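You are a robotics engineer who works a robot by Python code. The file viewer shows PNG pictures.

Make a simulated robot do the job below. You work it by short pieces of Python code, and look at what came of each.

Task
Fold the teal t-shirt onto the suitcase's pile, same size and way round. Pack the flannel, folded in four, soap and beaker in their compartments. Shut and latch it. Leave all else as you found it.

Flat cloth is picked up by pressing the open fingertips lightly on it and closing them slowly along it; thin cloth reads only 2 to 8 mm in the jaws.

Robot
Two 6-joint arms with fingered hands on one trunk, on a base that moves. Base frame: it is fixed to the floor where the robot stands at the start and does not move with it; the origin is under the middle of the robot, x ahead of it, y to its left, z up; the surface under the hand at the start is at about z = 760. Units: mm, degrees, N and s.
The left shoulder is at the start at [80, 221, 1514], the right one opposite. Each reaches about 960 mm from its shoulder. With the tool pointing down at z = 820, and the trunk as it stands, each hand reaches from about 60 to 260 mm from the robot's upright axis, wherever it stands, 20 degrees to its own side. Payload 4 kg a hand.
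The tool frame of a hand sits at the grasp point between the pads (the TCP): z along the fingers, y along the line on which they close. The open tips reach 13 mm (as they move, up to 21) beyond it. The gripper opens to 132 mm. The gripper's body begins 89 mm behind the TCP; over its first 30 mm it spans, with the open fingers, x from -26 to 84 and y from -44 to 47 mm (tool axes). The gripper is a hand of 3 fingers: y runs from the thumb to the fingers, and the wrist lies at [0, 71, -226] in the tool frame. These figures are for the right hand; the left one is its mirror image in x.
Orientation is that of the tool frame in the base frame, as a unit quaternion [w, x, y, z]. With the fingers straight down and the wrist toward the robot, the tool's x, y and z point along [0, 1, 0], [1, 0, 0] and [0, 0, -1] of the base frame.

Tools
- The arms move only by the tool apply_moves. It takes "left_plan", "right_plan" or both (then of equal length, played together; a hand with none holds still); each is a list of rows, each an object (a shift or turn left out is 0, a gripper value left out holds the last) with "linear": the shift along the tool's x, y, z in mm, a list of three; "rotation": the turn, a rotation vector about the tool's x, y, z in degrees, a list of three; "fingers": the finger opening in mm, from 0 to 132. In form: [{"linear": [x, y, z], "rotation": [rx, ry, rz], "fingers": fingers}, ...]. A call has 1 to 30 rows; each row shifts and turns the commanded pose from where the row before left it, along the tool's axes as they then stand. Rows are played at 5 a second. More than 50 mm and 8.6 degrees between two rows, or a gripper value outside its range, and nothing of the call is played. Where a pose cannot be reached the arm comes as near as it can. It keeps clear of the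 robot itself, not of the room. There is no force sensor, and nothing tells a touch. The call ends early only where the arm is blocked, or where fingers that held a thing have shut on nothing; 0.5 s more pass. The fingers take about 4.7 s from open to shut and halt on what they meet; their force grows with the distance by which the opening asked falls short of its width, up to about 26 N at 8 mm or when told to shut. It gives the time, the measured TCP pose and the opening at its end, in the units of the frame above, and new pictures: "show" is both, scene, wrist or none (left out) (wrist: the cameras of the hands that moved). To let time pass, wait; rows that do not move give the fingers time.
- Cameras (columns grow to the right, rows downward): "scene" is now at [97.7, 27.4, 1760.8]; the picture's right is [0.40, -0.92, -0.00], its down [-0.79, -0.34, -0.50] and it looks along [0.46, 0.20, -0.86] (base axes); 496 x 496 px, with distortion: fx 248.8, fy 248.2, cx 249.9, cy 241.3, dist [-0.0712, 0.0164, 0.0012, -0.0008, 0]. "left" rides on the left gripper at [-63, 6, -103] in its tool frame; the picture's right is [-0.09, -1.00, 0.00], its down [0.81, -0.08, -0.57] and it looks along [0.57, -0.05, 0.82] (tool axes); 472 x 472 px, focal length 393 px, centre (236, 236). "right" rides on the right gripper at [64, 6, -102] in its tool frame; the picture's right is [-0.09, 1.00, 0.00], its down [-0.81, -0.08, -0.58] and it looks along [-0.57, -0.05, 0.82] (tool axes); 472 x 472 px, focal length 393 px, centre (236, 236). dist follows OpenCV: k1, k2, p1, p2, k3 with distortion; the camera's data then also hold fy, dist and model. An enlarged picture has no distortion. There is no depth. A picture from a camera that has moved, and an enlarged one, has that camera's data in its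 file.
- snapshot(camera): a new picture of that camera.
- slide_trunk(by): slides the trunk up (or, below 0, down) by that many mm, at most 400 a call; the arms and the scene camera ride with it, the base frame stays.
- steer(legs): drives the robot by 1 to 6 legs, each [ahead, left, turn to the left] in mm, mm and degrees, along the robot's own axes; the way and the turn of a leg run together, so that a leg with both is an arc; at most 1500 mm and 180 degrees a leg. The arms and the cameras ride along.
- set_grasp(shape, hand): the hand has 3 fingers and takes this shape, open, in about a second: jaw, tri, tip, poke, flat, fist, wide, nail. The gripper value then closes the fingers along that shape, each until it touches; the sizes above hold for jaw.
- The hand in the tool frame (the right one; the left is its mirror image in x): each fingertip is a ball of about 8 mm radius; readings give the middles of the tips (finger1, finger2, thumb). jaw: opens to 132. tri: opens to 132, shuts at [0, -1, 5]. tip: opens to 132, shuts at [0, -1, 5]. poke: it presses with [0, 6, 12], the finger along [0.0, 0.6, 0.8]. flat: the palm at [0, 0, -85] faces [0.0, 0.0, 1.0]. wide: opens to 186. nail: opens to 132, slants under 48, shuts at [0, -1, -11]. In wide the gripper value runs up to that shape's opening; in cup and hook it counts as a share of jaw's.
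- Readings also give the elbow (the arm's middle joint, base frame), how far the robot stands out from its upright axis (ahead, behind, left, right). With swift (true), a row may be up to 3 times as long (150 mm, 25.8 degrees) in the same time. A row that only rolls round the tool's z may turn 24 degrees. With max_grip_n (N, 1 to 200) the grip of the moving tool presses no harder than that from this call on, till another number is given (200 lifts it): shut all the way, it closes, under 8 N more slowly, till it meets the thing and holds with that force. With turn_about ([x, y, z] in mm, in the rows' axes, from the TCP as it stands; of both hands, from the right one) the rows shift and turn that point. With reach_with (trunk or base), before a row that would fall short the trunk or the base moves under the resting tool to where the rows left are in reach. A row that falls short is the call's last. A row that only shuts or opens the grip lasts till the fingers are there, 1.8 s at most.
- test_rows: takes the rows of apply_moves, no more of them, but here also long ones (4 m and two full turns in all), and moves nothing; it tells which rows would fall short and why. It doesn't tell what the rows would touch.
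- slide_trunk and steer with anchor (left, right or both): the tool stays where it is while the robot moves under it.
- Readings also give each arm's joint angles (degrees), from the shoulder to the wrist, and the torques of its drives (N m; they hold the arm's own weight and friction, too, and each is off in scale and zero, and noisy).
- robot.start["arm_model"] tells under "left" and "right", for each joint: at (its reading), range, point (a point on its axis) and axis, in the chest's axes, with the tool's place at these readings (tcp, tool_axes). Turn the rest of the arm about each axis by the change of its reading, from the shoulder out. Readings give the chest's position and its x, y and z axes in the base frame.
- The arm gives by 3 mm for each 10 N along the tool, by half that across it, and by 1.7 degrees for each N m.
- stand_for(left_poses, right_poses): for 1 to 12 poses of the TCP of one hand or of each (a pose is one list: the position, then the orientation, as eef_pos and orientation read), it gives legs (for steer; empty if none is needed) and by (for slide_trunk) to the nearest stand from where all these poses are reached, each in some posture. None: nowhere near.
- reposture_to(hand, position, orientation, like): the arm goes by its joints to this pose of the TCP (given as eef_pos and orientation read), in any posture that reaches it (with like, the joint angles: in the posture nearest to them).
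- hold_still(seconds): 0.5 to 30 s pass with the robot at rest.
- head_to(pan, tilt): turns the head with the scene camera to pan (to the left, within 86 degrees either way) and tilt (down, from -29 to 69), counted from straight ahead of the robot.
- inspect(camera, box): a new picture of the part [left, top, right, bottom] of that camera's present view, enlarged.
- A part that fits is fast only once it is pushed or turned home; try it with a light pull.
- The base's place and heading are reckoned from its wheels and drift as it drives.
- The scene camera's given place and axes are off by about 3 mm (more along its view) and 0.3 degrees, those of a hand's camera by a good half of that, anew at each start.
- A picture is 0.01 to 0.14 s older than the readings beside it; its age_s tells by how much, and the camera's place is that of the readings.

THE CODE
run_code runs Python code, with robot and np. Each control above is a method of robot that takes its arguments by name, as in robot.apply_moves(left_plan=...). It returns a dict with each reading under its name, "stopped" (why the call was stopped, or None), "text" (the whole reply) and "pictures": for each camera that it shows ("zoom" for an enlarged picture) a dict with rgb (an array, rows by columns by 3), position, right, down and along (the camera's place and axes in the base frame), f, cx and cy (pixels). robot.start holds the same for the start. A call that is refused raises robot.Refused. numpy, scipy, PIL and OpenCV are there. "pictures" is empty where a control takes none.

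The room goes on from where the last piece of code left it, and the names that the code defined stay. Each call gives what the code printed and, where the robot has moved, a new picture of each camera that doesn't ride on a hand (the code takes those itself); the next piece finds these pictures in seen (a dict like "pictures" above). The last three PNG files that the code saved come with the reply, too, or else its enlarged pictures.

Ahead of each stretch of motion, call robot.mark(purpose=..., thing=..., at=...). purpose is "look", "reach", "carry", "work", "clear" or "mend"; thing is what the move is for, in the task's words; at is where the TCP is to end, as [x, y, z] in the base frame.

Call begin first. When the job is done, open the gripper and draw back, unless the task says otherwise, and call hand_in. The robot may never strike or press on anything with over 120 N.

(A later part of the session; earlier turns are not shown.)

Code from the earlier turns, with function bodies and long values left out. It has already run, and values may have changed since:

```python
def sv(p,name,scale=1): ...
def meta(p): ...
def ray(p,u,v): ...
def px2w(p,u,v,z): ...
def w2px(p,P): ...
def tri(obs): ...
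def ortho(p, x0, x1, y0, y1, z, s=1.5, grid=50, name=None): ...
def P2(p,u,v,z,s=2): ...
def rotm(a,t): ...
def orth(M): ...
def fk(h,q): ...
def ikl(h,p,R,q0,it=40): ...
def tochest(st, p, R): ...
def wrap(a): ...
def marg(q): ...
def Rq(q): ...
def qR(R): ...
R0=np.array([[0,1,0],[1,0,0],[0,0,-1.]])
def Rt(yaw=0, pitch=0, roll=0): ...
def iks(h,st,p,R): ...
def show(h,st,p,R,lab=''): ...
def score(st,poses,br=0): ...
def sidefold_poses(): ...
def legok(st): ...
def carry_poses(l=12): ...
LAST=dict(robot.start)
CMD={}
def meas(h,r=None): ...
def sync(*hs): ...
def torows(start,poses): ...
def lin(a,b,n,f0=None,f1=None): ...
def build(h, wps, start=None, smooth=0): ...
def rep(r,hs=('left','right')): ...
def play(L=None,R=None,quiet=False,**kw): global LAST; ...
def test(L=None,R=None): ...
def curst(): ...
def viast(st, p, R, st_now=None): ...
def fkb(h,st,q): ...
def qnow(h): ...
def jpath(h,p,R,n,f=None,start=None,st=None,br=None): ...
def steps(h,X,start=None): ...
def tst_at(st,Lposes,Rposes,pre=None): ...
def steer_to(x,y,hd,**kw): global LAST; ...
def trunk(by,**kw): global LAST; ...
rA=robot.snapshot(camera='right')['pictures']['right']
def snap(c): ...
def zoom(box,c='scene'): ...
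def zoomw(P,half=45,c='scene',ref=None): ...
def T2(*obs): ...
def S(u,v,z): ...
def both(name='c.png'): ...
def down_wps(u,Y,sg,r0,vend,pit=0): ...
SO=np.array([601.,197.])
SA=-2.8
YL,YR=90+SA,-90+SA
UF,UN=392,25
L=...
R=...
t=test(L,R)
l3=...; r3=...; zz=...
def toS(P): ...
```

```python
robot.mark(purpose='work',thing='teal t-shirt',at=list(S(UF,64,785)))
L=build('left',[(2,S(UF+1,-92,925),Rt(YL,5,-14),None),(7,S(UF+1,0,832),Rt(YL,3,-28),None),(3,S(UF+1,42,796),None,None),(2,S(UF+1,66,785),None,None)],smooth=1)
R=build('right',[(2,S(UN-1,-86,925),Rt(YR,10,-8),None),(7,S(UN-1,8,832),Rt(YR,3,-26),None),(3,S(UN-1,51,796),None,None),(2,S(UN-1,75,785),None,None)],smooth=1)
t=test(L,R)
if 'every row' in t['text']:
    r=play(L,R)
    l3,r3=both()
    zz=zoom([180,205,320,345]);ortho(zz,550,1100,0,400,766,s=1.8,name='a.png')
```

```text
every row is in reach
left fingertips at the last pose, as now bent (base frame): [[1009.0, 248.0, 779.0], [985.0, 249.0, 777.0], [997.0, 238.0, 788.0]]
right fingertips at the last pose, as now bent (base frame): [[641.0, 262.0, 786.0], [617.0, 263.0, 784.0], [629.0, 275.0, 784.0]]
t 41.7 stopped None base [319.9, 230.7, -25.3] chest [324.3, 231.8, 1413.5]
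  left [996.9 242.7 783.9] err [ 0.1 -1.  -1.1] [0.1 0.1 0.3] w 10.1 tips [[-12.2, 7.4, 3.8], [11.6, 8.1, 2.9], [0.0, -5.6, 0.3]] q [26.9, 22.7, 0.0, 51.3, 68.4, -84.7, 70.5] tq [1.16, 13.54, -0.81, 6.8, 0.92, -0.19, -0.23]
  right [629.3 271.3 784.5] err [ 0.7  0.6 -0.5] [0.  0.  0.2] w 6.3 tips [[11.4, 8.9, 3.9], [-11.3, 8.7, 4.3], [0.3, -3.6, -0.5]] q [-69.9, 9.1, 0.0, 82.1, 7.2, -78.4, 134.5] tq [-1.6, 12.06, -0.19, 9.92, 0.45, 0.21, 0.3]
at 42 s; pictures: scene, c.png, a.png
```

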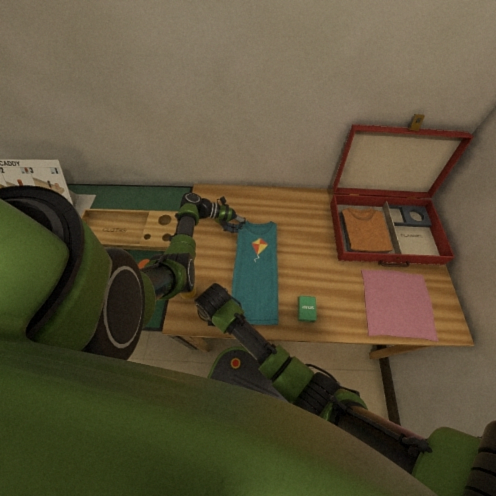

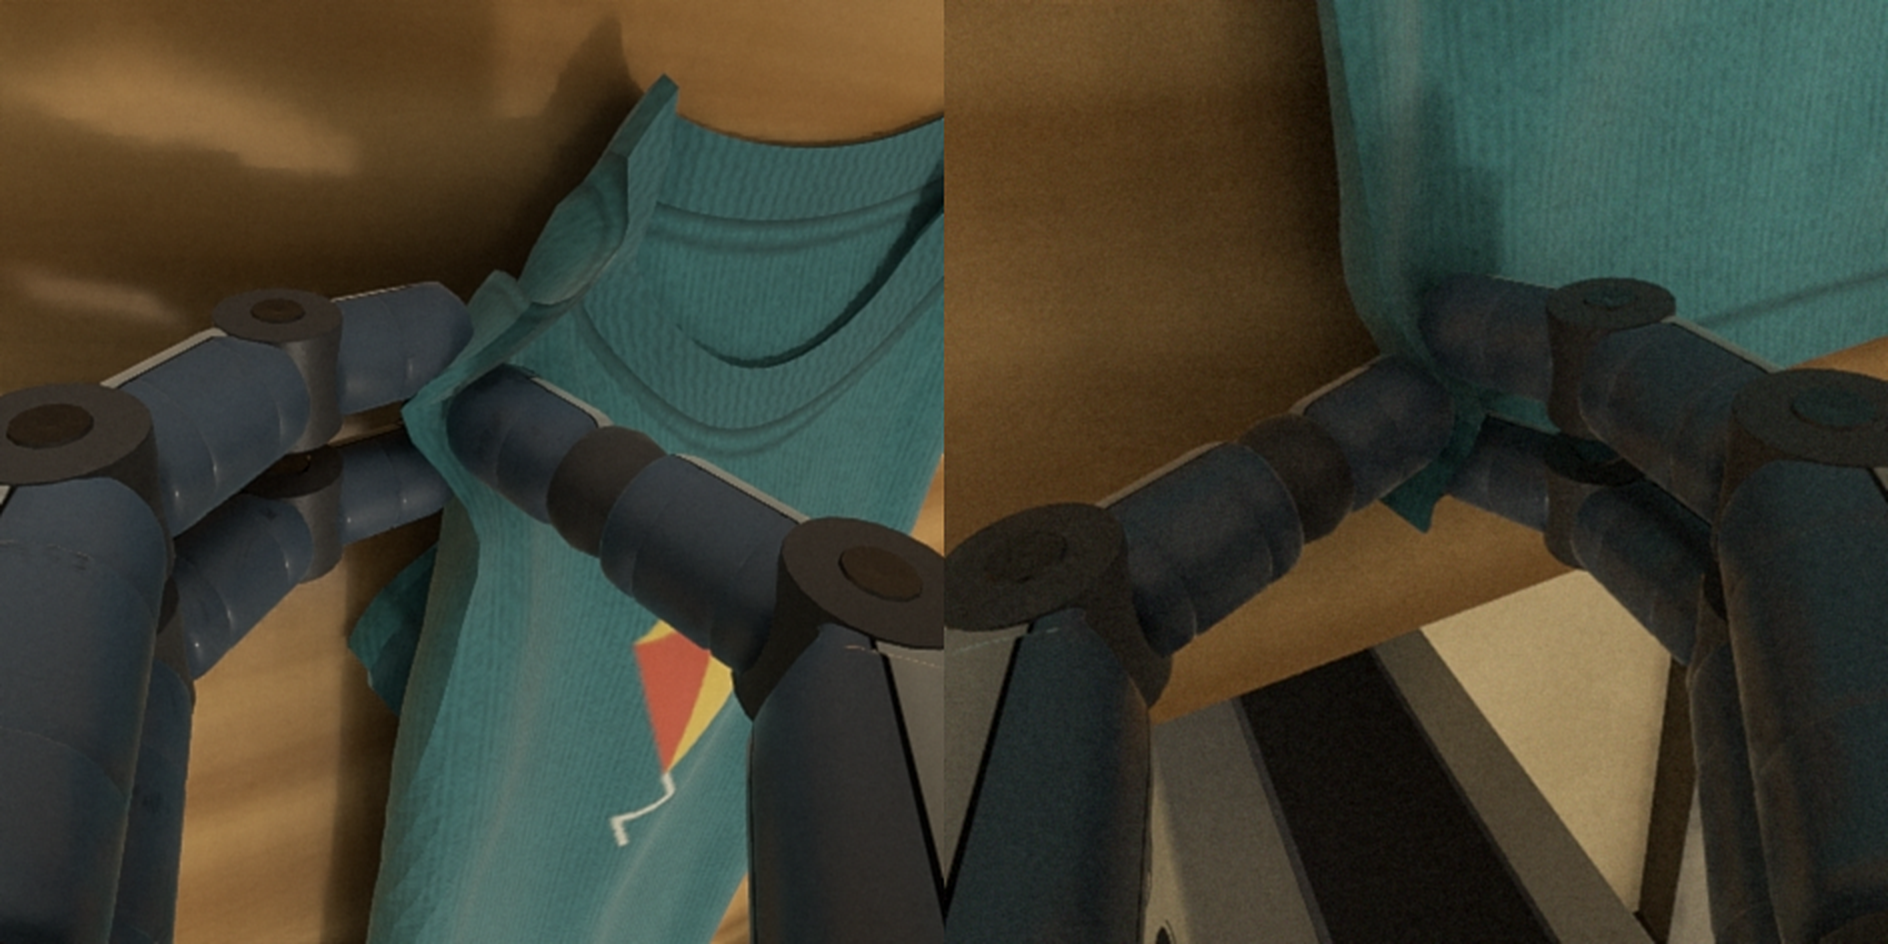

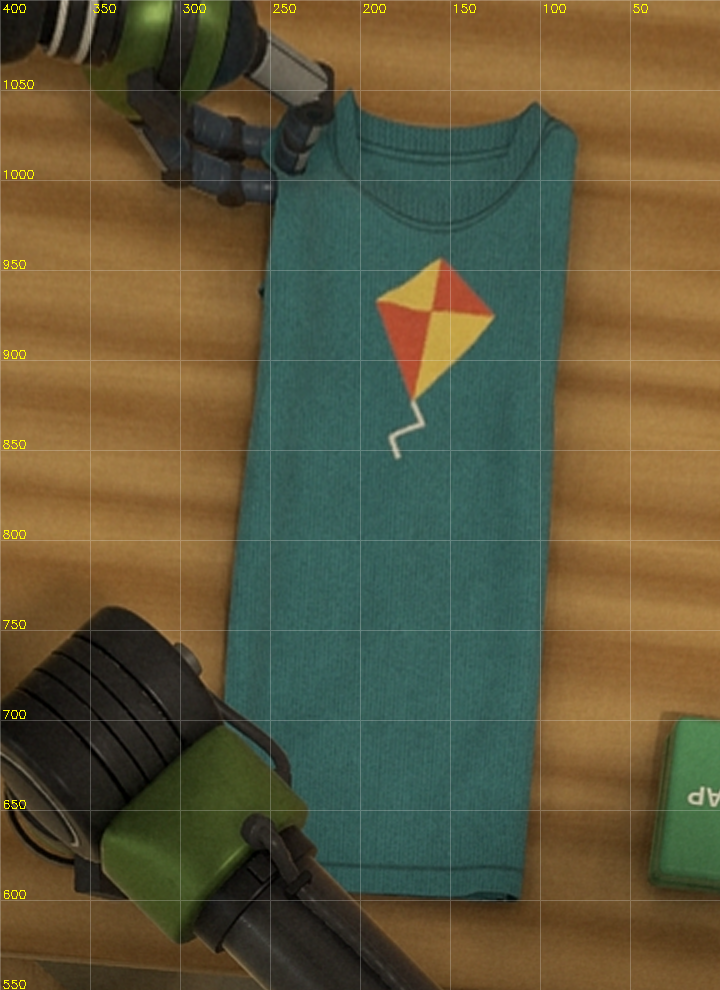

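```python
print('column front',[(z,P2(rA,305,338,z),P2(rA,522,395,z)) for z in (200,250,300)])
SO=np.array([603.,198.]);SA=-4.0
def cp(l,pit0=3):
    P=[];Q=[]
    for h,sg in (('left',1),('right',-1)):
        P.append((h,S(214,sg*69,778),Rt(SA,pit0,-sg*l)))
        P.append((h,S(214,sg*69,870),Rt(SA,15,-sg*l)))
        P.append((h,S(240,sg*69,1075),Rt(SA,50,-sg*l)))
        Q.append((h,(1095+sg*5,-300+sg*69,1010),Rt(-4,45,-sg*l)))
        Q.append((h,(872+sg*5,-284+sg*69,842),Rt(-4,20,-sg*l)))
    return P,Q
P,Q=cp(12)
for st in [(430,150,-4,1520),(460,150,-4,1520),(440,150,-4,1550),(440,120,-4,1530)]:
    print(st,legok(np.array(st)))
    for h,p,R in P: show(h,st,p,R)
for st in [(420,-215,-4,1520),(420,-200,-4,1550)]:
    print(st)
    for h,p,R in Q: show(h,st,p,R)
```

```text
column front [(200, array([-85.3, 135.3, 200. ]), array([ -81. , -144.2,  200. ])), (250, array([-59.5, 131.2, 250. ]), array([ -55.5, -132.4,  250. ])), (300, array([-33.7, 127.1, 300. ]), array([ -29.9, -120.7,  300. ]))]
(430, 150, -4, 1520) 52.92253202397558
 left [  -8.    1.   70.   15. -107.    3.] m 8 alt m -5 elbow [ 574.  358. 1146.] wrist [ 880.  295. 1003.]
 left [  -9.  -11.  100.   15. -111.   10.] m 4 alt m -1 elbow [ 499.  374. 1145.] wrist [ 831.  297. 1102.]
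 left [ -19.  -24.  139.    5. -102.   22.] m 8 alt m -11 elbow [ 418.  413. 1163.] wrist [ 720.  287. 1271.]
 right [ -24.    8.   62.   24. -101.   18.] m 14 alt m 8 elbow [ 581.  -44. 1154.] wrist [ 870.   61. 1001.]
 right [ -26.   -5.   93.   23. -107.   27.] m 8 alt m 7 elbow [ 506.  -71. 1144.] wrist [ 822.   60. 1100.]
 right [ -37.  -16.  133.    7. -100.   39.] m 14 alt m -9 elbow [ 441. -112. 1150.] wrist [ 710.   66. 1269.]
(460, 150, -4, 1520) 50.82983781165183
 left [  -9.   -4.   76.   15. -107.    5.] m 8 alt m -3 elbow [ 574.  364. 1144.] wrist [ 880.  295. 1003.]
 left [ -11.  -15.  103.   15. -110.   11.] m 5 alt m -1 elbow [ 501.  382. 1148.] wrist [ 831.  297. 1102.]
 left [-22. -29. 142.   4. -99.  26.] m 5 alt m -12 elbow [ 424.  434. 1175.] wrist [ 720.  287. 1271.]
 right [ -26.    3.   68.   25. -102.   20.] m 13 alt m 9 elbow [ 581.  -53. 1148.] wrist [ 870.   61. 1001.]
 right [ -29.   -9.   98.   24. -106.   29.] m 9 alt m 8 elbow [ 511.  -82. 1144.] wrist [ 822.   60. 1100.]
 right [-41. -21. 136.   5. -99.  43.] m 11 alt m -11 elbow [ 452. -132. 1156.] wrist [ 710.   66. 1268.]
(440, 150, -4, 1550) 52.22496728653431
 left [  -8.    2.   64.   14. -101.    2.] m 14 alt m -6 elbow [ 590.  356. 1177.] wrist [ 880.  295. 1003.]
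 left [ -10.  -11.   95.   14. -106.    9.] m 9 alt m -2 elbow [ 504.  375. 1175.] wrist [ 831.  297. 1102.]
 left [-20. -27. 135.   4. -95.  23.] m 12 alt m -12 elbow [ 412.  423. 1200.] wrist [ 720.  287. 1271.]
 right [-24.   9.  55.  24. -96.  16.] m 19 alt m 8 elbow [ 599.  -40. 1186.] wrist [ 870.   61. 1001.]
 right [ -27.   -5.   89.   23. -102.   25.] m 13 alt m 7 elbow [ 512.  -72. 1173.] wrist [ 822.   60. 1100.]
 right [-39. -19. 130.   6. -94.  40.] m 17 alt m -10 elbow [ 436. -124. 1184.] wrist [ 710.   66. 1269.]
(440, 120, -4, 1530) 82.15188879432901
 left [  -3.   -1.   70.   12. -106.   -1.] m 9 alt m -7 elbow [ 574.  333. 1155.] wrist [ 880.  295. 1003.]
 left [  -4.  -13.  100.   12. -111.    4.] m 4 alt m -4 elbow [ 494.  343. 1156.] wrist [ 831.  297. 1102.]
 left [-11. -28. 139.   6. -99.  15.] m 8 alt m -10 elbow [ 399.  376. 1182.] wrist [ 720.  287. 1271.]
 right [-29.   9.  58.  26. -98.  21.] m 17 alt m 10 elbow [ 596.  -64. 1166.] wrist [ 870.   61. 1001.]
 right [ -32.   -4.   91.   24. -103.   31.] m 12 alt m 8 elbow [ 520.  -98. 1154.] wrist [ 822.   60. 1100.]
 right [-44. -15. 130.   5. -98.  45.] m 17 alt m -11 elbow [ 461. -144. 1159.] wrist [ 710.   66. 1268.]
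(420, -215, -4, 1520)
 left [-18.  20.  81.   7. -93.  21.] m 22 alt m -9 elbow [ 674.  -62. 1183.] wrist [ 990. -192. 1216.]
 left [-22.   2.  82.  17. -98.  21.] m 17 alt m 1 elbow [ 565.  -21. 1147.] wrist [ 866. -170. 1074.]
 right [ -6.  18.  85.  14. -97.   8.] m 18 alt m -2 elbow [ 639. -432. 1175.] wrist [ 980. -417. 1214.]
 right [  -9.   -1.   85.   16. -103.    7.] m 12 alt m -1 elbow [ 521. -436. 1145.] wrist [ 856. -407. 1072.]
(420, -200, -4, 1550)
 left [-20.  21.  75.   7. -88.  22.] m 27 alt m -9 elbow [ 676.  -52. 1215.] wrist [ 991. -192. 1216.]
 left [-24.   4.  74.  17. -92.  21.] m 23 alt m 1 elbow [ 578.  -15. 1180.] wrist [ 866. -170. 1074.]
 right [ -5.  17.  80.  14. -92.   6.] m 23 alt m -2 elbow [ 636. -422. 1204.] wrist [ 980. -417. 1214.]
 right [ -7.   0.  78.  15. -98.   4.] m 17 alt m -4 elbow [ 528. -422. 1176.] wrist [ 856. -407. 1072.]
at 42 s; pictures: none, as the robot has not moved
```

```python
robot.mark(purpose='clear',thing='teal t-shirt',at=list(CMD['left'][0]+[0,16,28]))
pl,pr=CMD['left'][0].copy(),CMD['right'][0].copy()
L=build('left',[(4,pl+[0,2,2],None,30),(3,pl+[1,17,28],None,40)])
R=build('right',[(4,pr+[0,2,2],None,30),(3,pr+[1,17,28],None,40)])
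r=play(L,R)
r=trunk(137)
ST2=(440,140,-4,LAST['chest position'][2]-4)
for l,d in ((12,69),(15,69),(18,69),(21,69)):
    L1=jpath('left',*viast(ST2,S(214,d,890),Rt(SA,20,-l)),14,50);R1=jpath('right',*viast(ST2,S(214,-d,890),Rt(SA,20,l)),18,50)
    L1=jpath('left',*viast(ST2,S(214,d,890),Rt(SA,20,-l)),18,50)
    Lx=L1+build('left',[(3,*viast(ST2,S(214,d,778),Rt(SA,3,-l)),None),(6,*viast(ST2,S(240,d,1075),Rt(SA,50,-l)),None)],start=L1[-1][:2])
    Rx=R1+build('right',[(3,*viast(ST2,S(214,-d,778),Rt(SA,3,l)),None),(6,*viast(ST2,S(240,-d,1075),Rt(SA,50,l)),None)],start=R1[-1][:2])
    print(l,steps('left',L1),steps('right',R1));test(Lx,Rx)
zz=zoom([190,215,320,345]);ortho(zz,550,1100,0,400,766,s=1.8,name='a.png');
```

```text
t 45.4 stopped None base [319.9, 230.7, -25.3] chest [324.4, 232.2, 1413.5]
  left [997.6 260.1 810.7] err [-0.2 -0.6 -2.3] [0.  0.1 0.3] w 39.0 tips [[-12.1, 28.4, 5.0], [13.1, 27.9, 5.1], [0.0, -28.7, 5.3]] q [28.9, 21.0, 0.0, 58.7, 67.7, -88.6, 75.1] tq [0.67, 13.53, -0.54, 6.96, 0.94, -0.24, -0.12]
  right [629.  281.5 801.8] err [ -0.6  -6.2 -11.2] [0.  0.  0.2] w 39.5 tips [[12.0, 27.8, 4.6], [-12.7, 27.6, 4.9], [0.1, -29.5, 5.0]] q [-70.9, 10.0, 0.0, 83.9, 6.9, -80.9, 135.8] tq [-0.16, 12.15, -0.19, 10.93, 0.28, 0.14, 0.09]
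t 47.5 stopped None base [319.9, 230.7, -25.3] chest [324.5, 232.4, 1550.7]
  left [997.4 260.1 947.3] err [0. 0. 0.] [0. 0. 0.] w 39.0 tips [[-12.1, 28.4, 5.0], [13.1, 27.9, 5.1], [0.0, -28.7, 5.3]] q [28.8, 21.0, 0.0, 58.6, 67.7, -88.6, 75.0] tq [0.67, 12.94, -0.55, 7.3, 0.88, -0.31, -0.1]
  right [629.5 281.2 937.8] err [0. 0. 0.] [0. 0. 0.] w 39.5 tips [[12.0, 27.8, 4.6], [-12.7, 27.6, 4.9], [0.1, -29.5, 5.0]] q [-70.8, 10.0, 0.0, 83.6, 7.0, -80.7, 135.7] tq [0.41, 11.98, -0.19, 11.19, 0.27, 0.12, 0.11]
12 (np.float64(21.0), np.float64(6.6)) (np.float64(21.4), np.float64(4.1))
every row is in reach
left fingertips at the last pose, as now bent (base frame): [[755.0, 169.0, 1096.0], [765.0, 191.0, 1092.0], [724.0, 189.0, 1050.0]]
right fingertips at the last pose, as now bent (base frame): [[702.0, 58.0, 1097.0], [693.0, 37.0, 1090.0], [667.0, 73.0, 1052.0]]
15 (np.float64(20.2), np.float64(6.5)) (np.float64(21.9), np.float64(4.2))
every row is in reach
left fingertips at the last pose, as now bent (base frame): [[755.0, 170.0, 1096.0], [765.0, 192.0, 1091.0], [724.0, 188.0, 1051.0]]
right fingertips at the last pose, as now bent (base frame): [[701.0, 57.0, 1097.0], [692.0, 36.0, 1090.0], [668.0, 74.0, 1053.0]]
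18 (np.float64(19.4), np.float64(6.4)) (np.float64(22.4), np.float64(4.3))
every row is in reach
left fingertips at the last pose, as now bent (base frame): [[756.0, 171.0, 1097.0], [765.0, 192.0, 1090.0], [723.0, 186.0, 1051.0]]
right fingertips at the last pose, as now bent (base frame): [[701.0, 56.0, 1097.0], [692.0, 35.0, 1088.0], [668.0, 75.0, 1053.0]]
21 (np.float64(18.6), np.float64(6.4)) (np.float64(23.0), np.float64(4.4))
every row is in reach
left fingertips at the last pose, as now bent (base frame): [[756.0, 172.0, 1097.0], [766.0, 193.0, 1090.0], [723.0, 185.0, 1051.0]]
right fingertips at the last pose, as now bent (base frame): [[700.0, 55.0, 1097.0], [691.0, 35.0, 1087.0], [668.0, 76.0, 1053.0]]
at 47 s; pictures: scene, a.png
```

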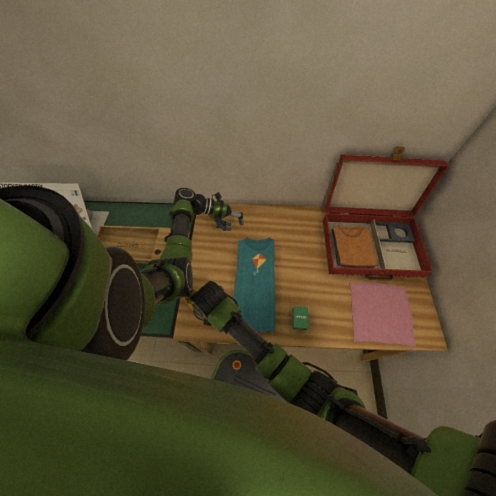

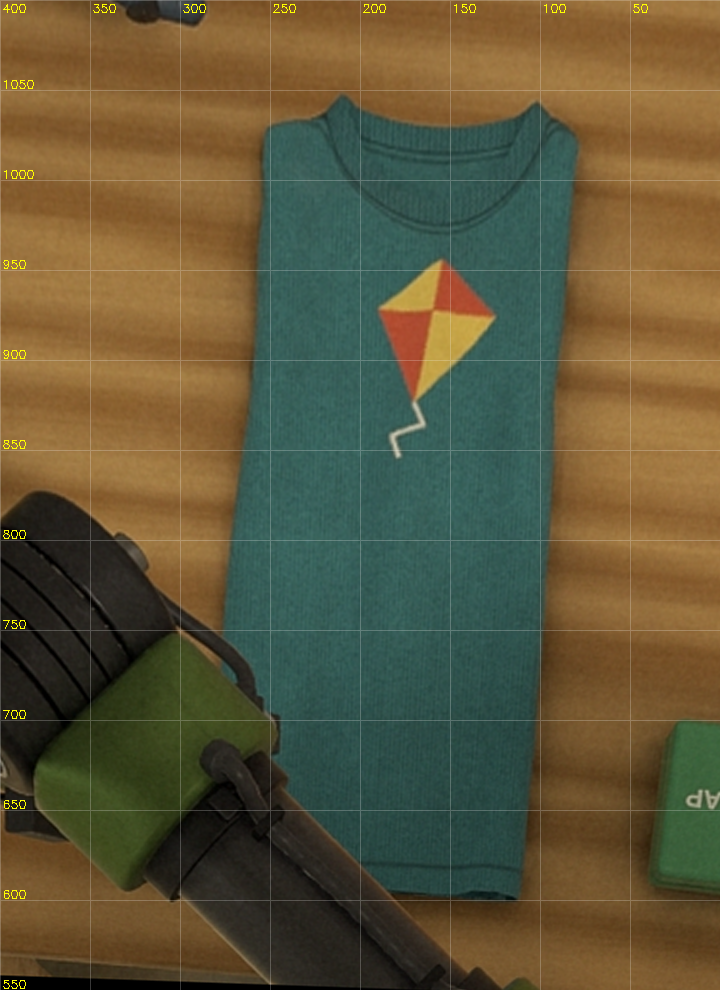

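```python
robot.mark(purpose='reach',thing='teal t-shirt',at=list(S(214,70,890)))
l=13;d=71
L1=jpath('left',*viast(ST2,S(214,d,890),Rt(SA,20,-l)),15,50);R1=jpath('right',*viast(ST2,S(214,-d,890),Rt(SA,20,l)),15,50)
print(steps('left',L1),steps('right',R1),min(x[0][2] for x in L1),min(x[0][2] for x in R1))
t=test(L1,R1)
if 'every row' in t['text']:
    r=play(L1,R1)
    r=steer_to(*ST2[:3])
    r=robot.head_to(pan=-12,tilt=62);LAST=r
    l3,r3=both()
    zz=zoomw(S(220,0,766),65);ortho(zz,550,1100,0,400,766,s=1.8,name='a.png')
```

```text
(np.float64(24.7), np.float64(7.8)) (np.float64(26.0), np.float64(4.9)) 881.2551283600918 889.9349259828983
every row is in reach
left fingertips at the last pose, as now bent (base frame): [[737.0, 178.0, 898.0], [747.0, 199.0, 894.0], [692.0, 207.0, 876.0]]
right fingertips at the last pose, as now bent (base frame): [[685.0, 68.0, 898.0], [675.0, 47.0, 892.0], [633.0, 84.0, 878.0]]
t 51.1 stopped None base [319.9, 230.7, -25.3] chest [323.1, 231.0, 1550.4]
  left [716.1 199.  891. ] err [-0.6  0.7  1. ] [-0.2  0.1 -0.2] w 48.3 tips [[-12.4, 33.7, 5.9], [11.4, 32.1, 4.8], [-0.1, -34.1, 5.2]] q [-6.9, -15.2, 0.0, 102.2, 13.8, -104.6, 6.2] tq [1.25, 2.59, -0.8, 6.91, 0.2, -0.23, -0.19]
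  right [654.8  70.1 890.7] err [-1.2  0.2  0.7] [ 0.1 -0.2 -0.5] w 48.6 tips [[11.8, 33.4, 5.0], [-12.7, 32.4, 5.1], [0.3, -34.2, 4.1]] q [-29.3, -8.4, 0.0, 95.7, 22.5, -98.5, 28.1] tq [-1.26, 5.98, 0.21, 10.51, 0.53, 0.08, 0.17]
t 53.5 stopped None base [450.3, 140.0, -4.4] chest [446.9, 139.8, 1550.5]
  left [826.1 250.2 891.2] err [0. 0. 0.] [0. 0. 0.] w 48.3 tips [[-12.4, 33.7, 5.9], [11.4, 32.1, 4.8], [-0.1, -34.1, 5.2]] q [-6.8, -15.2, 0.0, 102.1, 13.8, -104.6, 6.1] tq [1.15, 2.65, -0.86, 6.97, 0.32, -0.23, -0.17]
  right [814.8 107.9 891.4] err [0. 0. 0.] [0. 0. 0.] w 48.6 tips [[11.8, 33.4, 5.0], [-12.7, 32.4, 5.1], [0.3, -34.2, 4.1]] q [-29.4, -8.4, 0.0, 95.8, 22.5, -98.6, 28.2] tq [0.15, 6.55, -0.12, 9.89, 0.68, 0.03, 0.09]
at 55 s; pictures: scene, c.png, a.png
```

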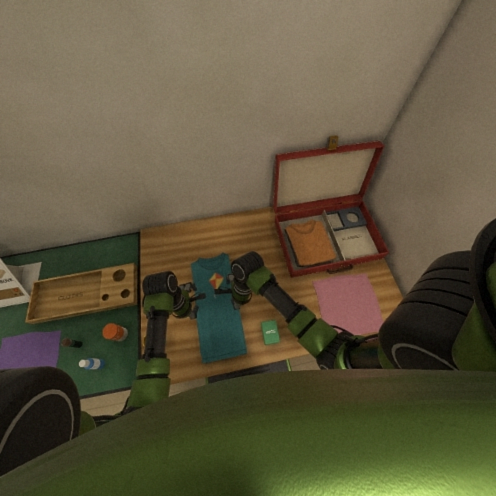

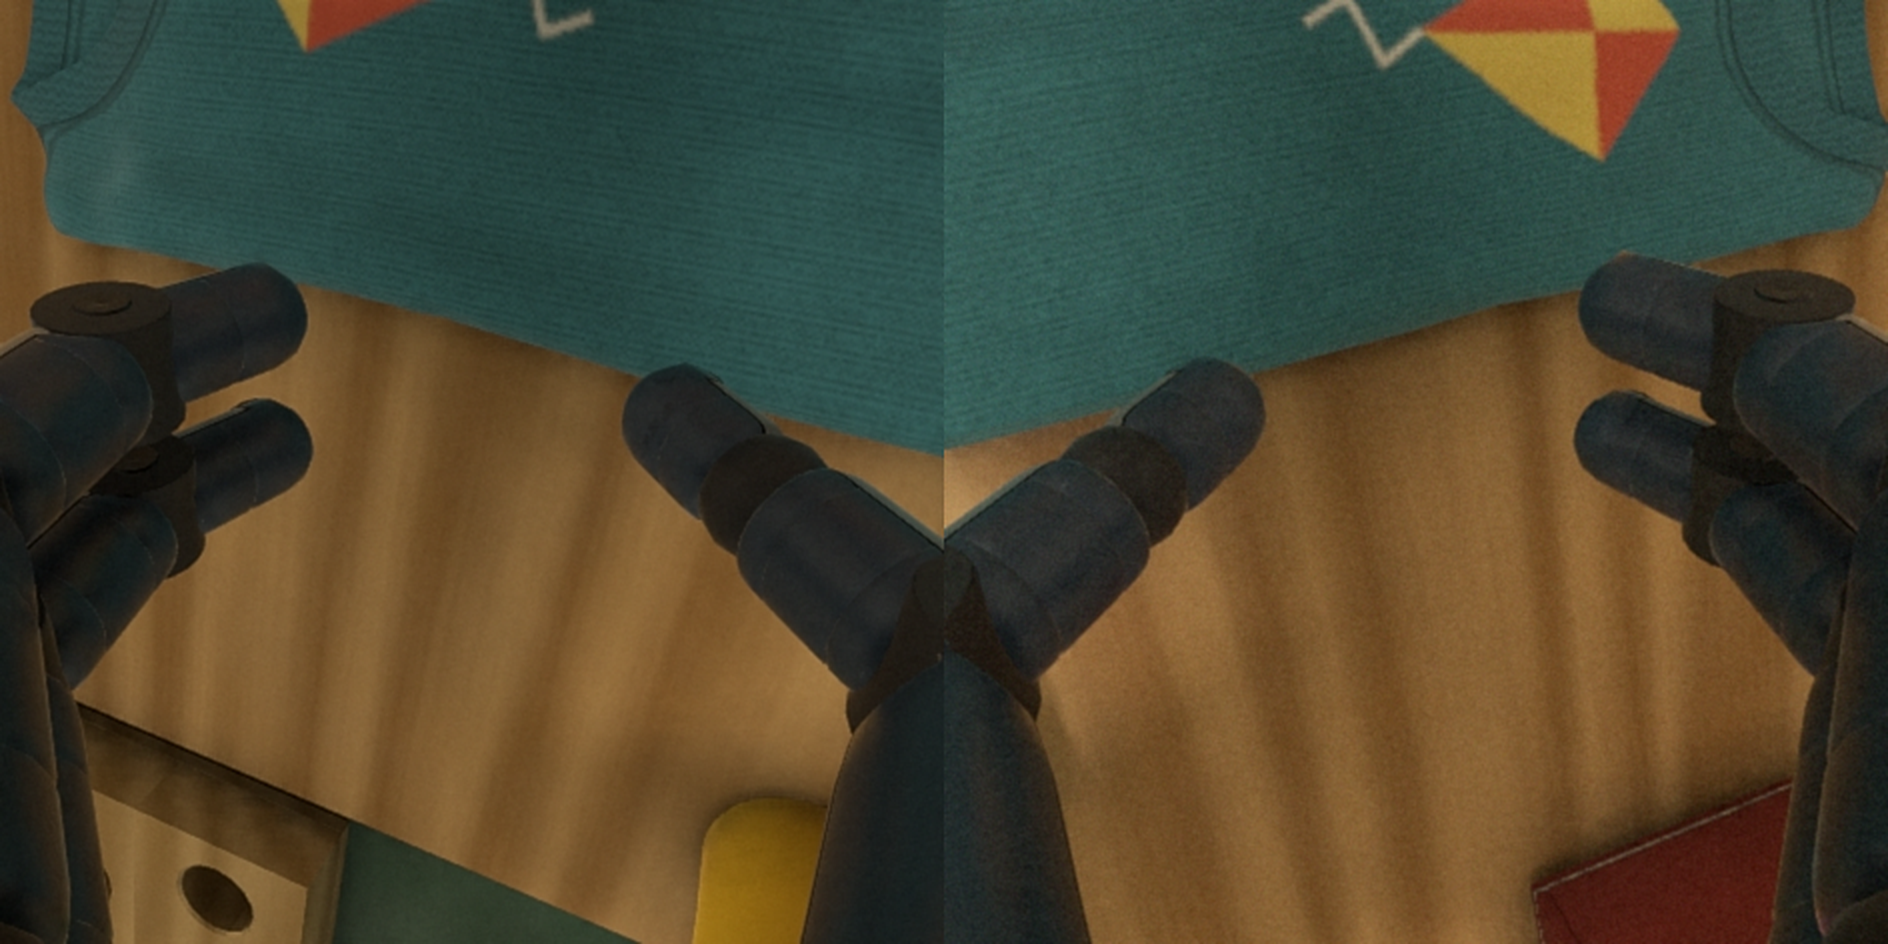

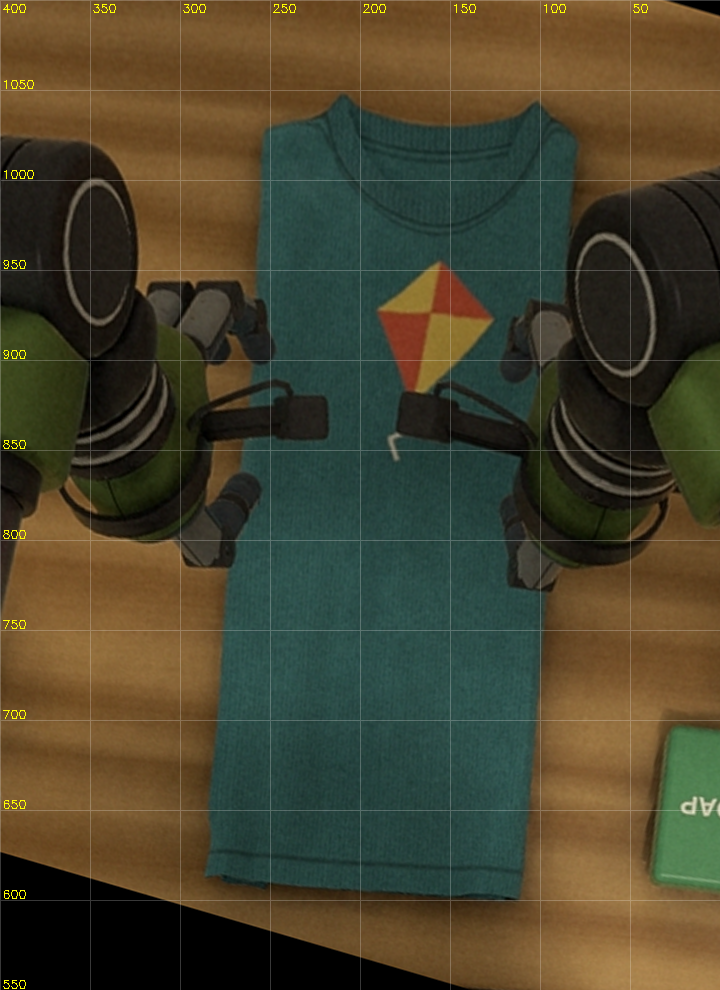

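```python
SO=np.array([606.,198.5]);SA=-4.4
print(toS(P2(l3,600,368,765)),toS(P2(l3,940,452,765)),toS(P2(r3,0,447,765)),toS(P2(r3,520,312,765)),toS(P2(l3,14,97,765)))
l=11;d=68.5;UM=212
robot.mark(purpose='reach',thing='teal t-shirt',at=list(S(UM,d,777)))
L=build('left',[(5,S(UM,d,800),Rt(SA,2.7,-l),None),(2,S(UM,d,783),None,None),(2,S(UM,d,776.3),None,None)])
R=build('right',[(5,S(UM,-d,800),Rt(SA,2.7,l),None),(2,S(UM,-d,783),None,None),(2,S(UM,-d,776.3),None,None)])
t=test(L,R)
if 'every row' in t['text']:
    r=play(L,R)
    l3,r3=both()
```

```text
[216.4  87.6] [119.9  87.4] [116.4 -86.3] [271.5 -83.5] [438.7  44.2]
every row is in reach
left fingertips at the last pose, as now bent (base frame): [[855.0, 236.0, 775.0], [856.0, 260.0, 771.0], [790.0, 252.0, 769.0]]
right fingertips at the last pose, as now bent (base frame): [[847.0, 125.0, 775.0], [844.0, 101.0, 770.0], [779.0, 118.0, 771.0]]
t 57.3 stopped None base [450.3, 140.0, -4.4] chest [447.3, 139.4, 1550.6]
  left [823.3 250.5 779. ] err [ 0.7 -0.   2.7] [ 0.3  0.3 -0. ] w 49.4 tips [[-12.4, 33.7, 5.9], [11.7, 32.8, 4.5], [0.0, -34.2, 3.9]] q [-6.5, 1.6, 0.0, 64.7, 12.6, -102.2, 1.6] tq [0.92, 5.37, -0.76, 4.23, -0.17, 0.32, -0.04]
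  right [812.8 114.1 778.1] err [0.7 0.2 1.8] [-0.1  0.1  0.3] w 49.6 tips [[11.8, 33.4, 5.0], [-12.7, 32.4, 5.1], [0.3, -34.2, 4.1]] q [-27.2, 10.4, 0.0, 53.0, 24.7, -95.0, 18.2] tq [0.33, 10.13, -0.14, 6.34, 0.24, 0.22, 0.14]
at 57 s; pictures: scene, c.png
```

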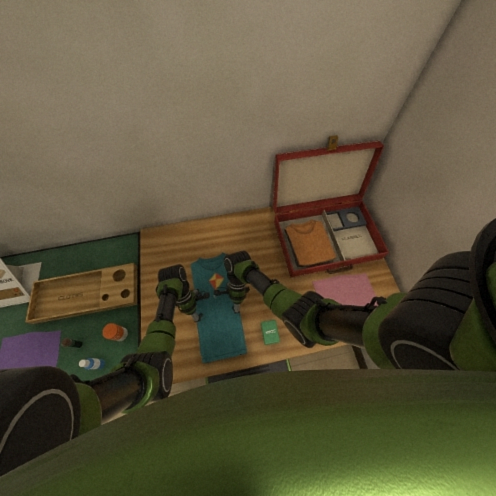

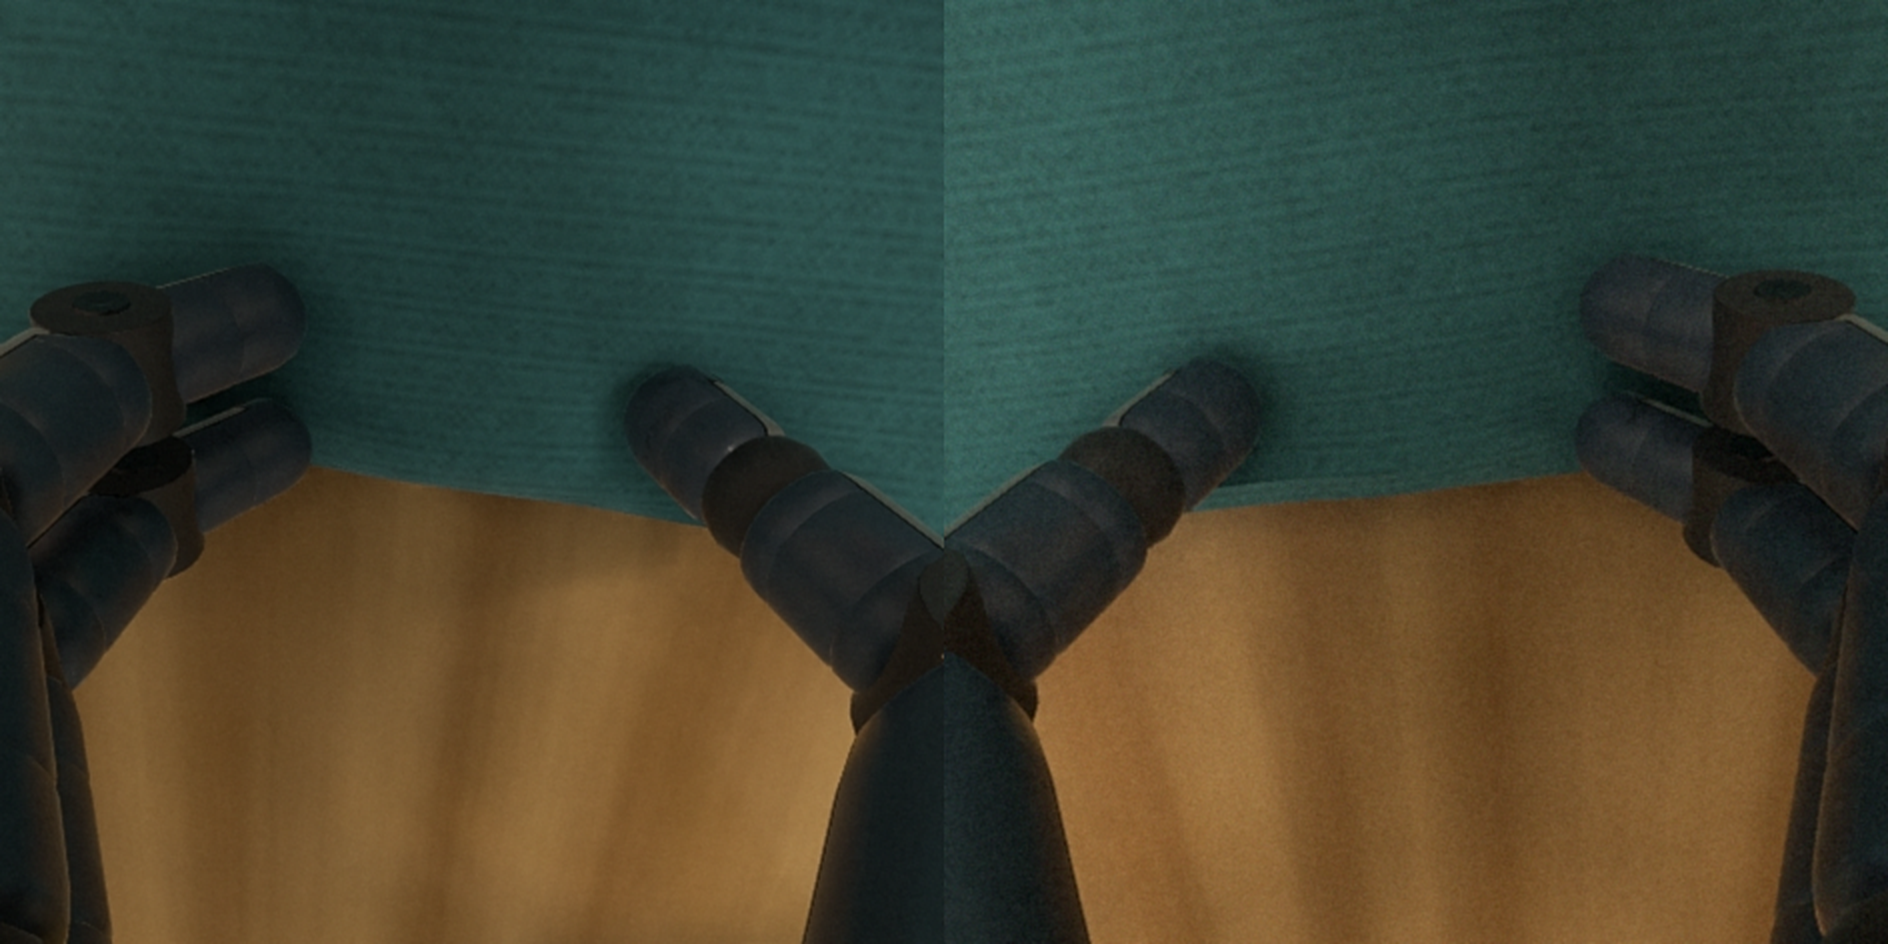

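```python
robot.mark(purpose='work',thing='teal t-shirt',at=list(S(UM,d,775)))
r=play(build('left',[(10,S(UM,d,775),Rt(SA,4,-l),0),(2,None,None,0)]),build('right',[(10,S(UM,-d,774.5),Rt(SA,4,l),0),(2,None,None,0)]))
l3,r3=both()
zz=zoomw(S(220,0,766),65);sv(zz,'a.png',2)
```

```text
t 59.8 stopped None base [450.3, 140.1, -4.4] chest [448.3, 139.6, 1550.5]
  left [823.6 250.2 776.9] err [ 1.  -0.3  1.9] [-0.2 -0.2 -0.2] w 13.9 tips [[-11.8, 10.2, 2.7], [12.4, 10.0, 3.0], [-0.1, -10.6, 1.7]] q [-6.5, 0.5, 0.0, 65.9, 12.6, -100.6, 1.3] tq [0.41, 4.46, -0.7, 4.81, 0.29, -0.31, -0.13]
  right [812.8 114.6 776.2] err [0.7 0.7 1.7] [0.1 0.1 0.1] w 13.5 tips [[12.1, 10.4, 2.5], [-12.6, 10.3, 3.2], [0.2, -8.9, 1.2]] q [-27.4, 9.4, 0.0, 54.3, 24.7, -93.8, 18.6] tq [-1.0, 8.54, -0.23, 5.91, 0.62, -0.3, 0.13]
at 60 s; pictures: scene, c.png, a.png
```

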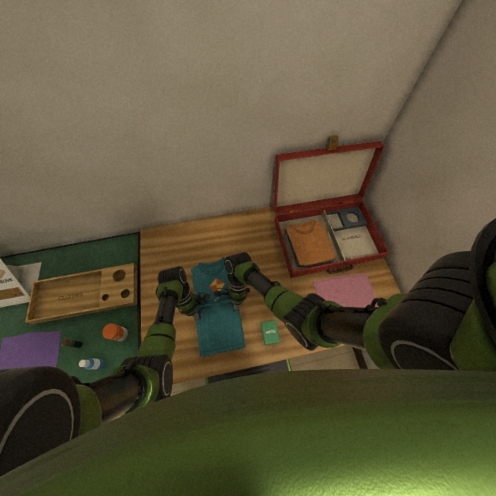

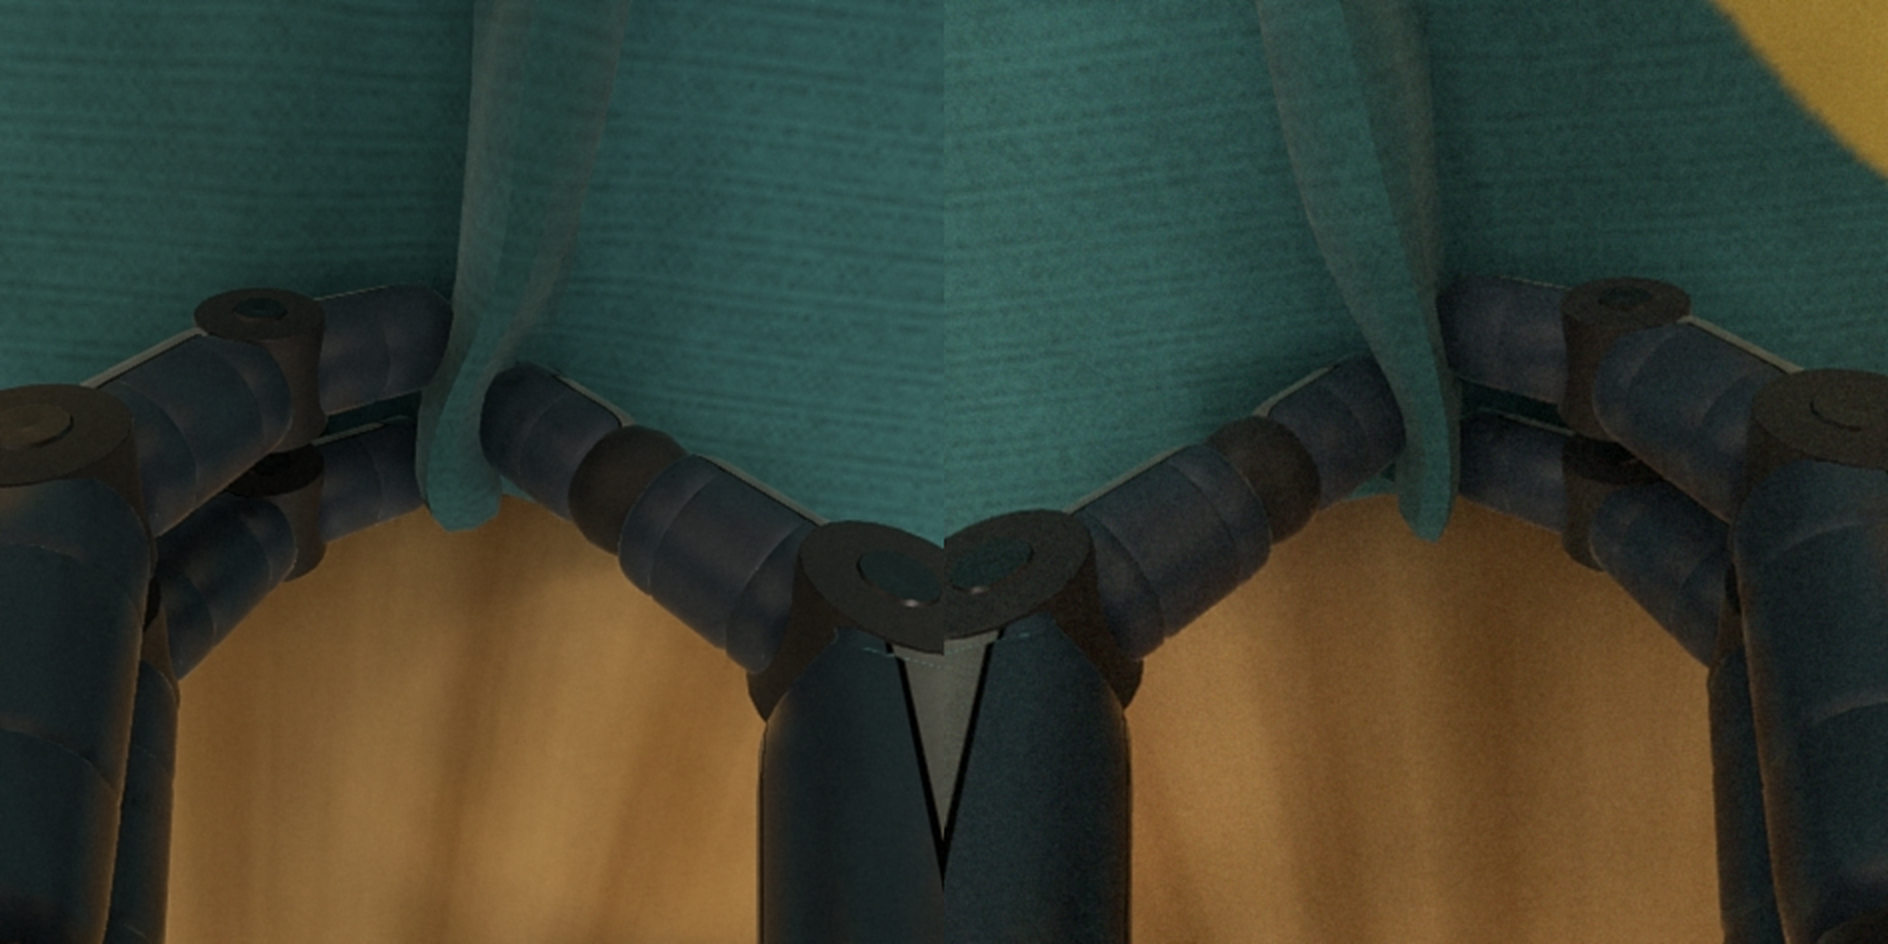

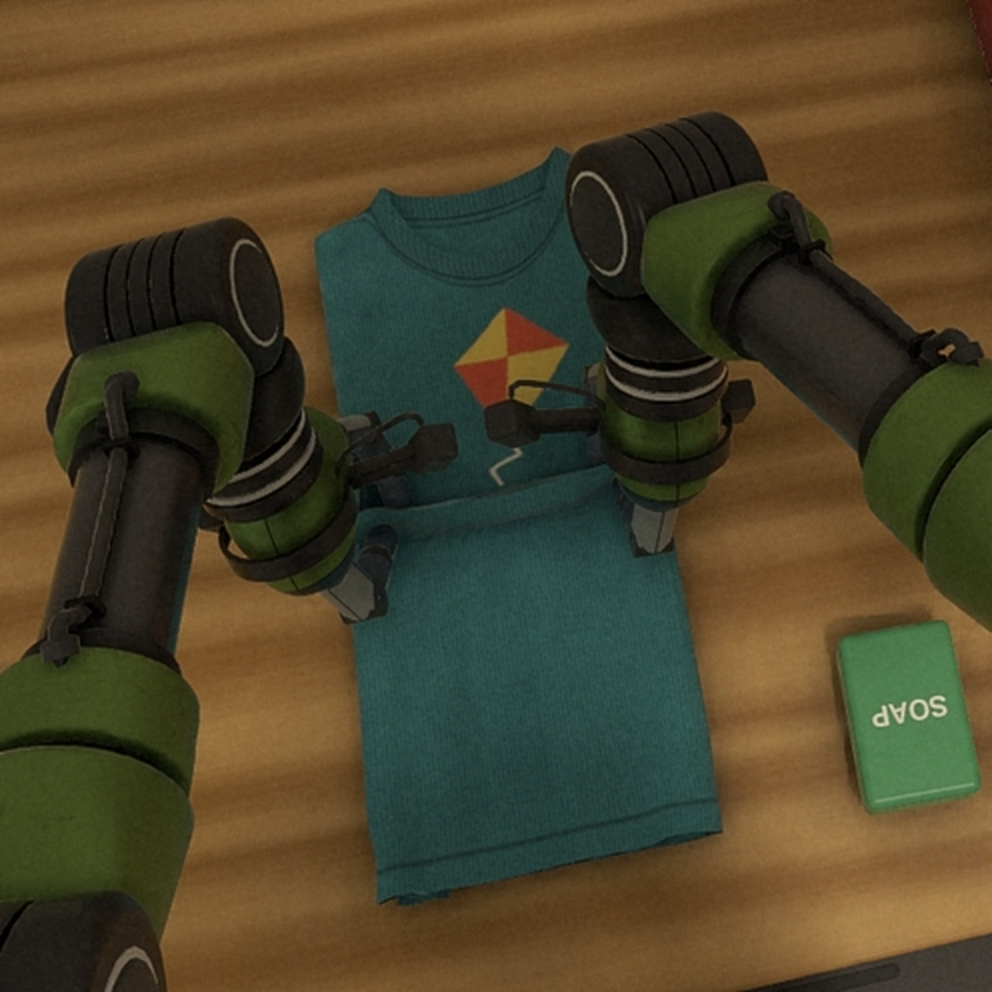

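```python
def Rc(yaw=0,pitch=0,lean=0): return rotm([0,0,1],np.radians(yaw))@rotm([0,1,0],np.radians(-pitch))@rotm([1,0,0],np.radians(lean))@R0
robot.mark(purpose='carry',thing='teal t-shirt',at=list(S(245,d,1075)))
def liftw(sg): return [(3,S(UM,sg*d,815),Rc(SA,9,-sg*l),None),(8,S(UM+4,sg*(d+.5),985),Rc(SA,34,-sg*l),None),(4,S(245,sg*(d+.5),1075),Rc(SA,47,-sg*l),None)]
L=build('left',liftw(1),smooth=1);R=build('right',liftw(-1),smooth=1)
for h,X in (('left',L),('right',R)): print([round(marg(iks(h,curst(),x[0],x[1])[0])) for x in X])
t=test(L,R)
if 'every row' in t['text']:
    r=play(L,R)
    l3,r3=both()
    zz=zoomw(S(240,0,980),55);sv(zz,'a.png',2)
```

```text
[13, 11, 10, 9, 9, 9, 9, 9, 10, 10, 11, 11, 12, 12, 10]
[19, 18, 17, 16, 15, 15, 14, 14, 14, 14, 14, 13, 13, 12, 12]
every row is in reach
left fingertips at the last pose, as now bent (base frame): [[862.0, 235.0, 1082.0], [867.0, 259.0, 1079.0], [850.0, 249.0, 1067.0]]
right fingertips at the last pose, as now bent (base frame): [[854.0, 124.0, 1082.0], [855.0, 100.0, 1078.0], [840.0, 113.0, 1067.0]]
t 63.5 stopped None base [450.3, 140.1, -4.4] chest [447.6, 139.6, 1550.4]
  left [ 855.4  247.9 1075.7] err [-0.2 -0.6  0.7] [ 0.1 -0.   0. ] w 12.9 tips [[-12.3, 11.0, 4.0], [12.3, 11.5, 3.8], [0.6, -7.3, 0.4]] q [-10.7, -25.2, 0.0, 135.6, 7.2, -102.3, 5.2] tq [0.68, -0.83, -0.84, 7.71, 0.07, 0.32, -0.1]
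  right [ 845.1  111.6 1074.5] err [ 0.1  0.7 -0.5] [-0.1  0.1 -0.2] w 11.6 tips [[12.7, 11.2, 4.8], [-12.2, 11.1, 4.0], [-0.1, -8.4, 0.8]] q [-41.4, -14.2, 0.0, 127.5, 2.0, -103.0, 34.6] tq [-0.82, 3.86, -0.24, 10.46, -0.03, 0.48, 0.21]
at 65 s; pictures: scene, c.png, a.png
```

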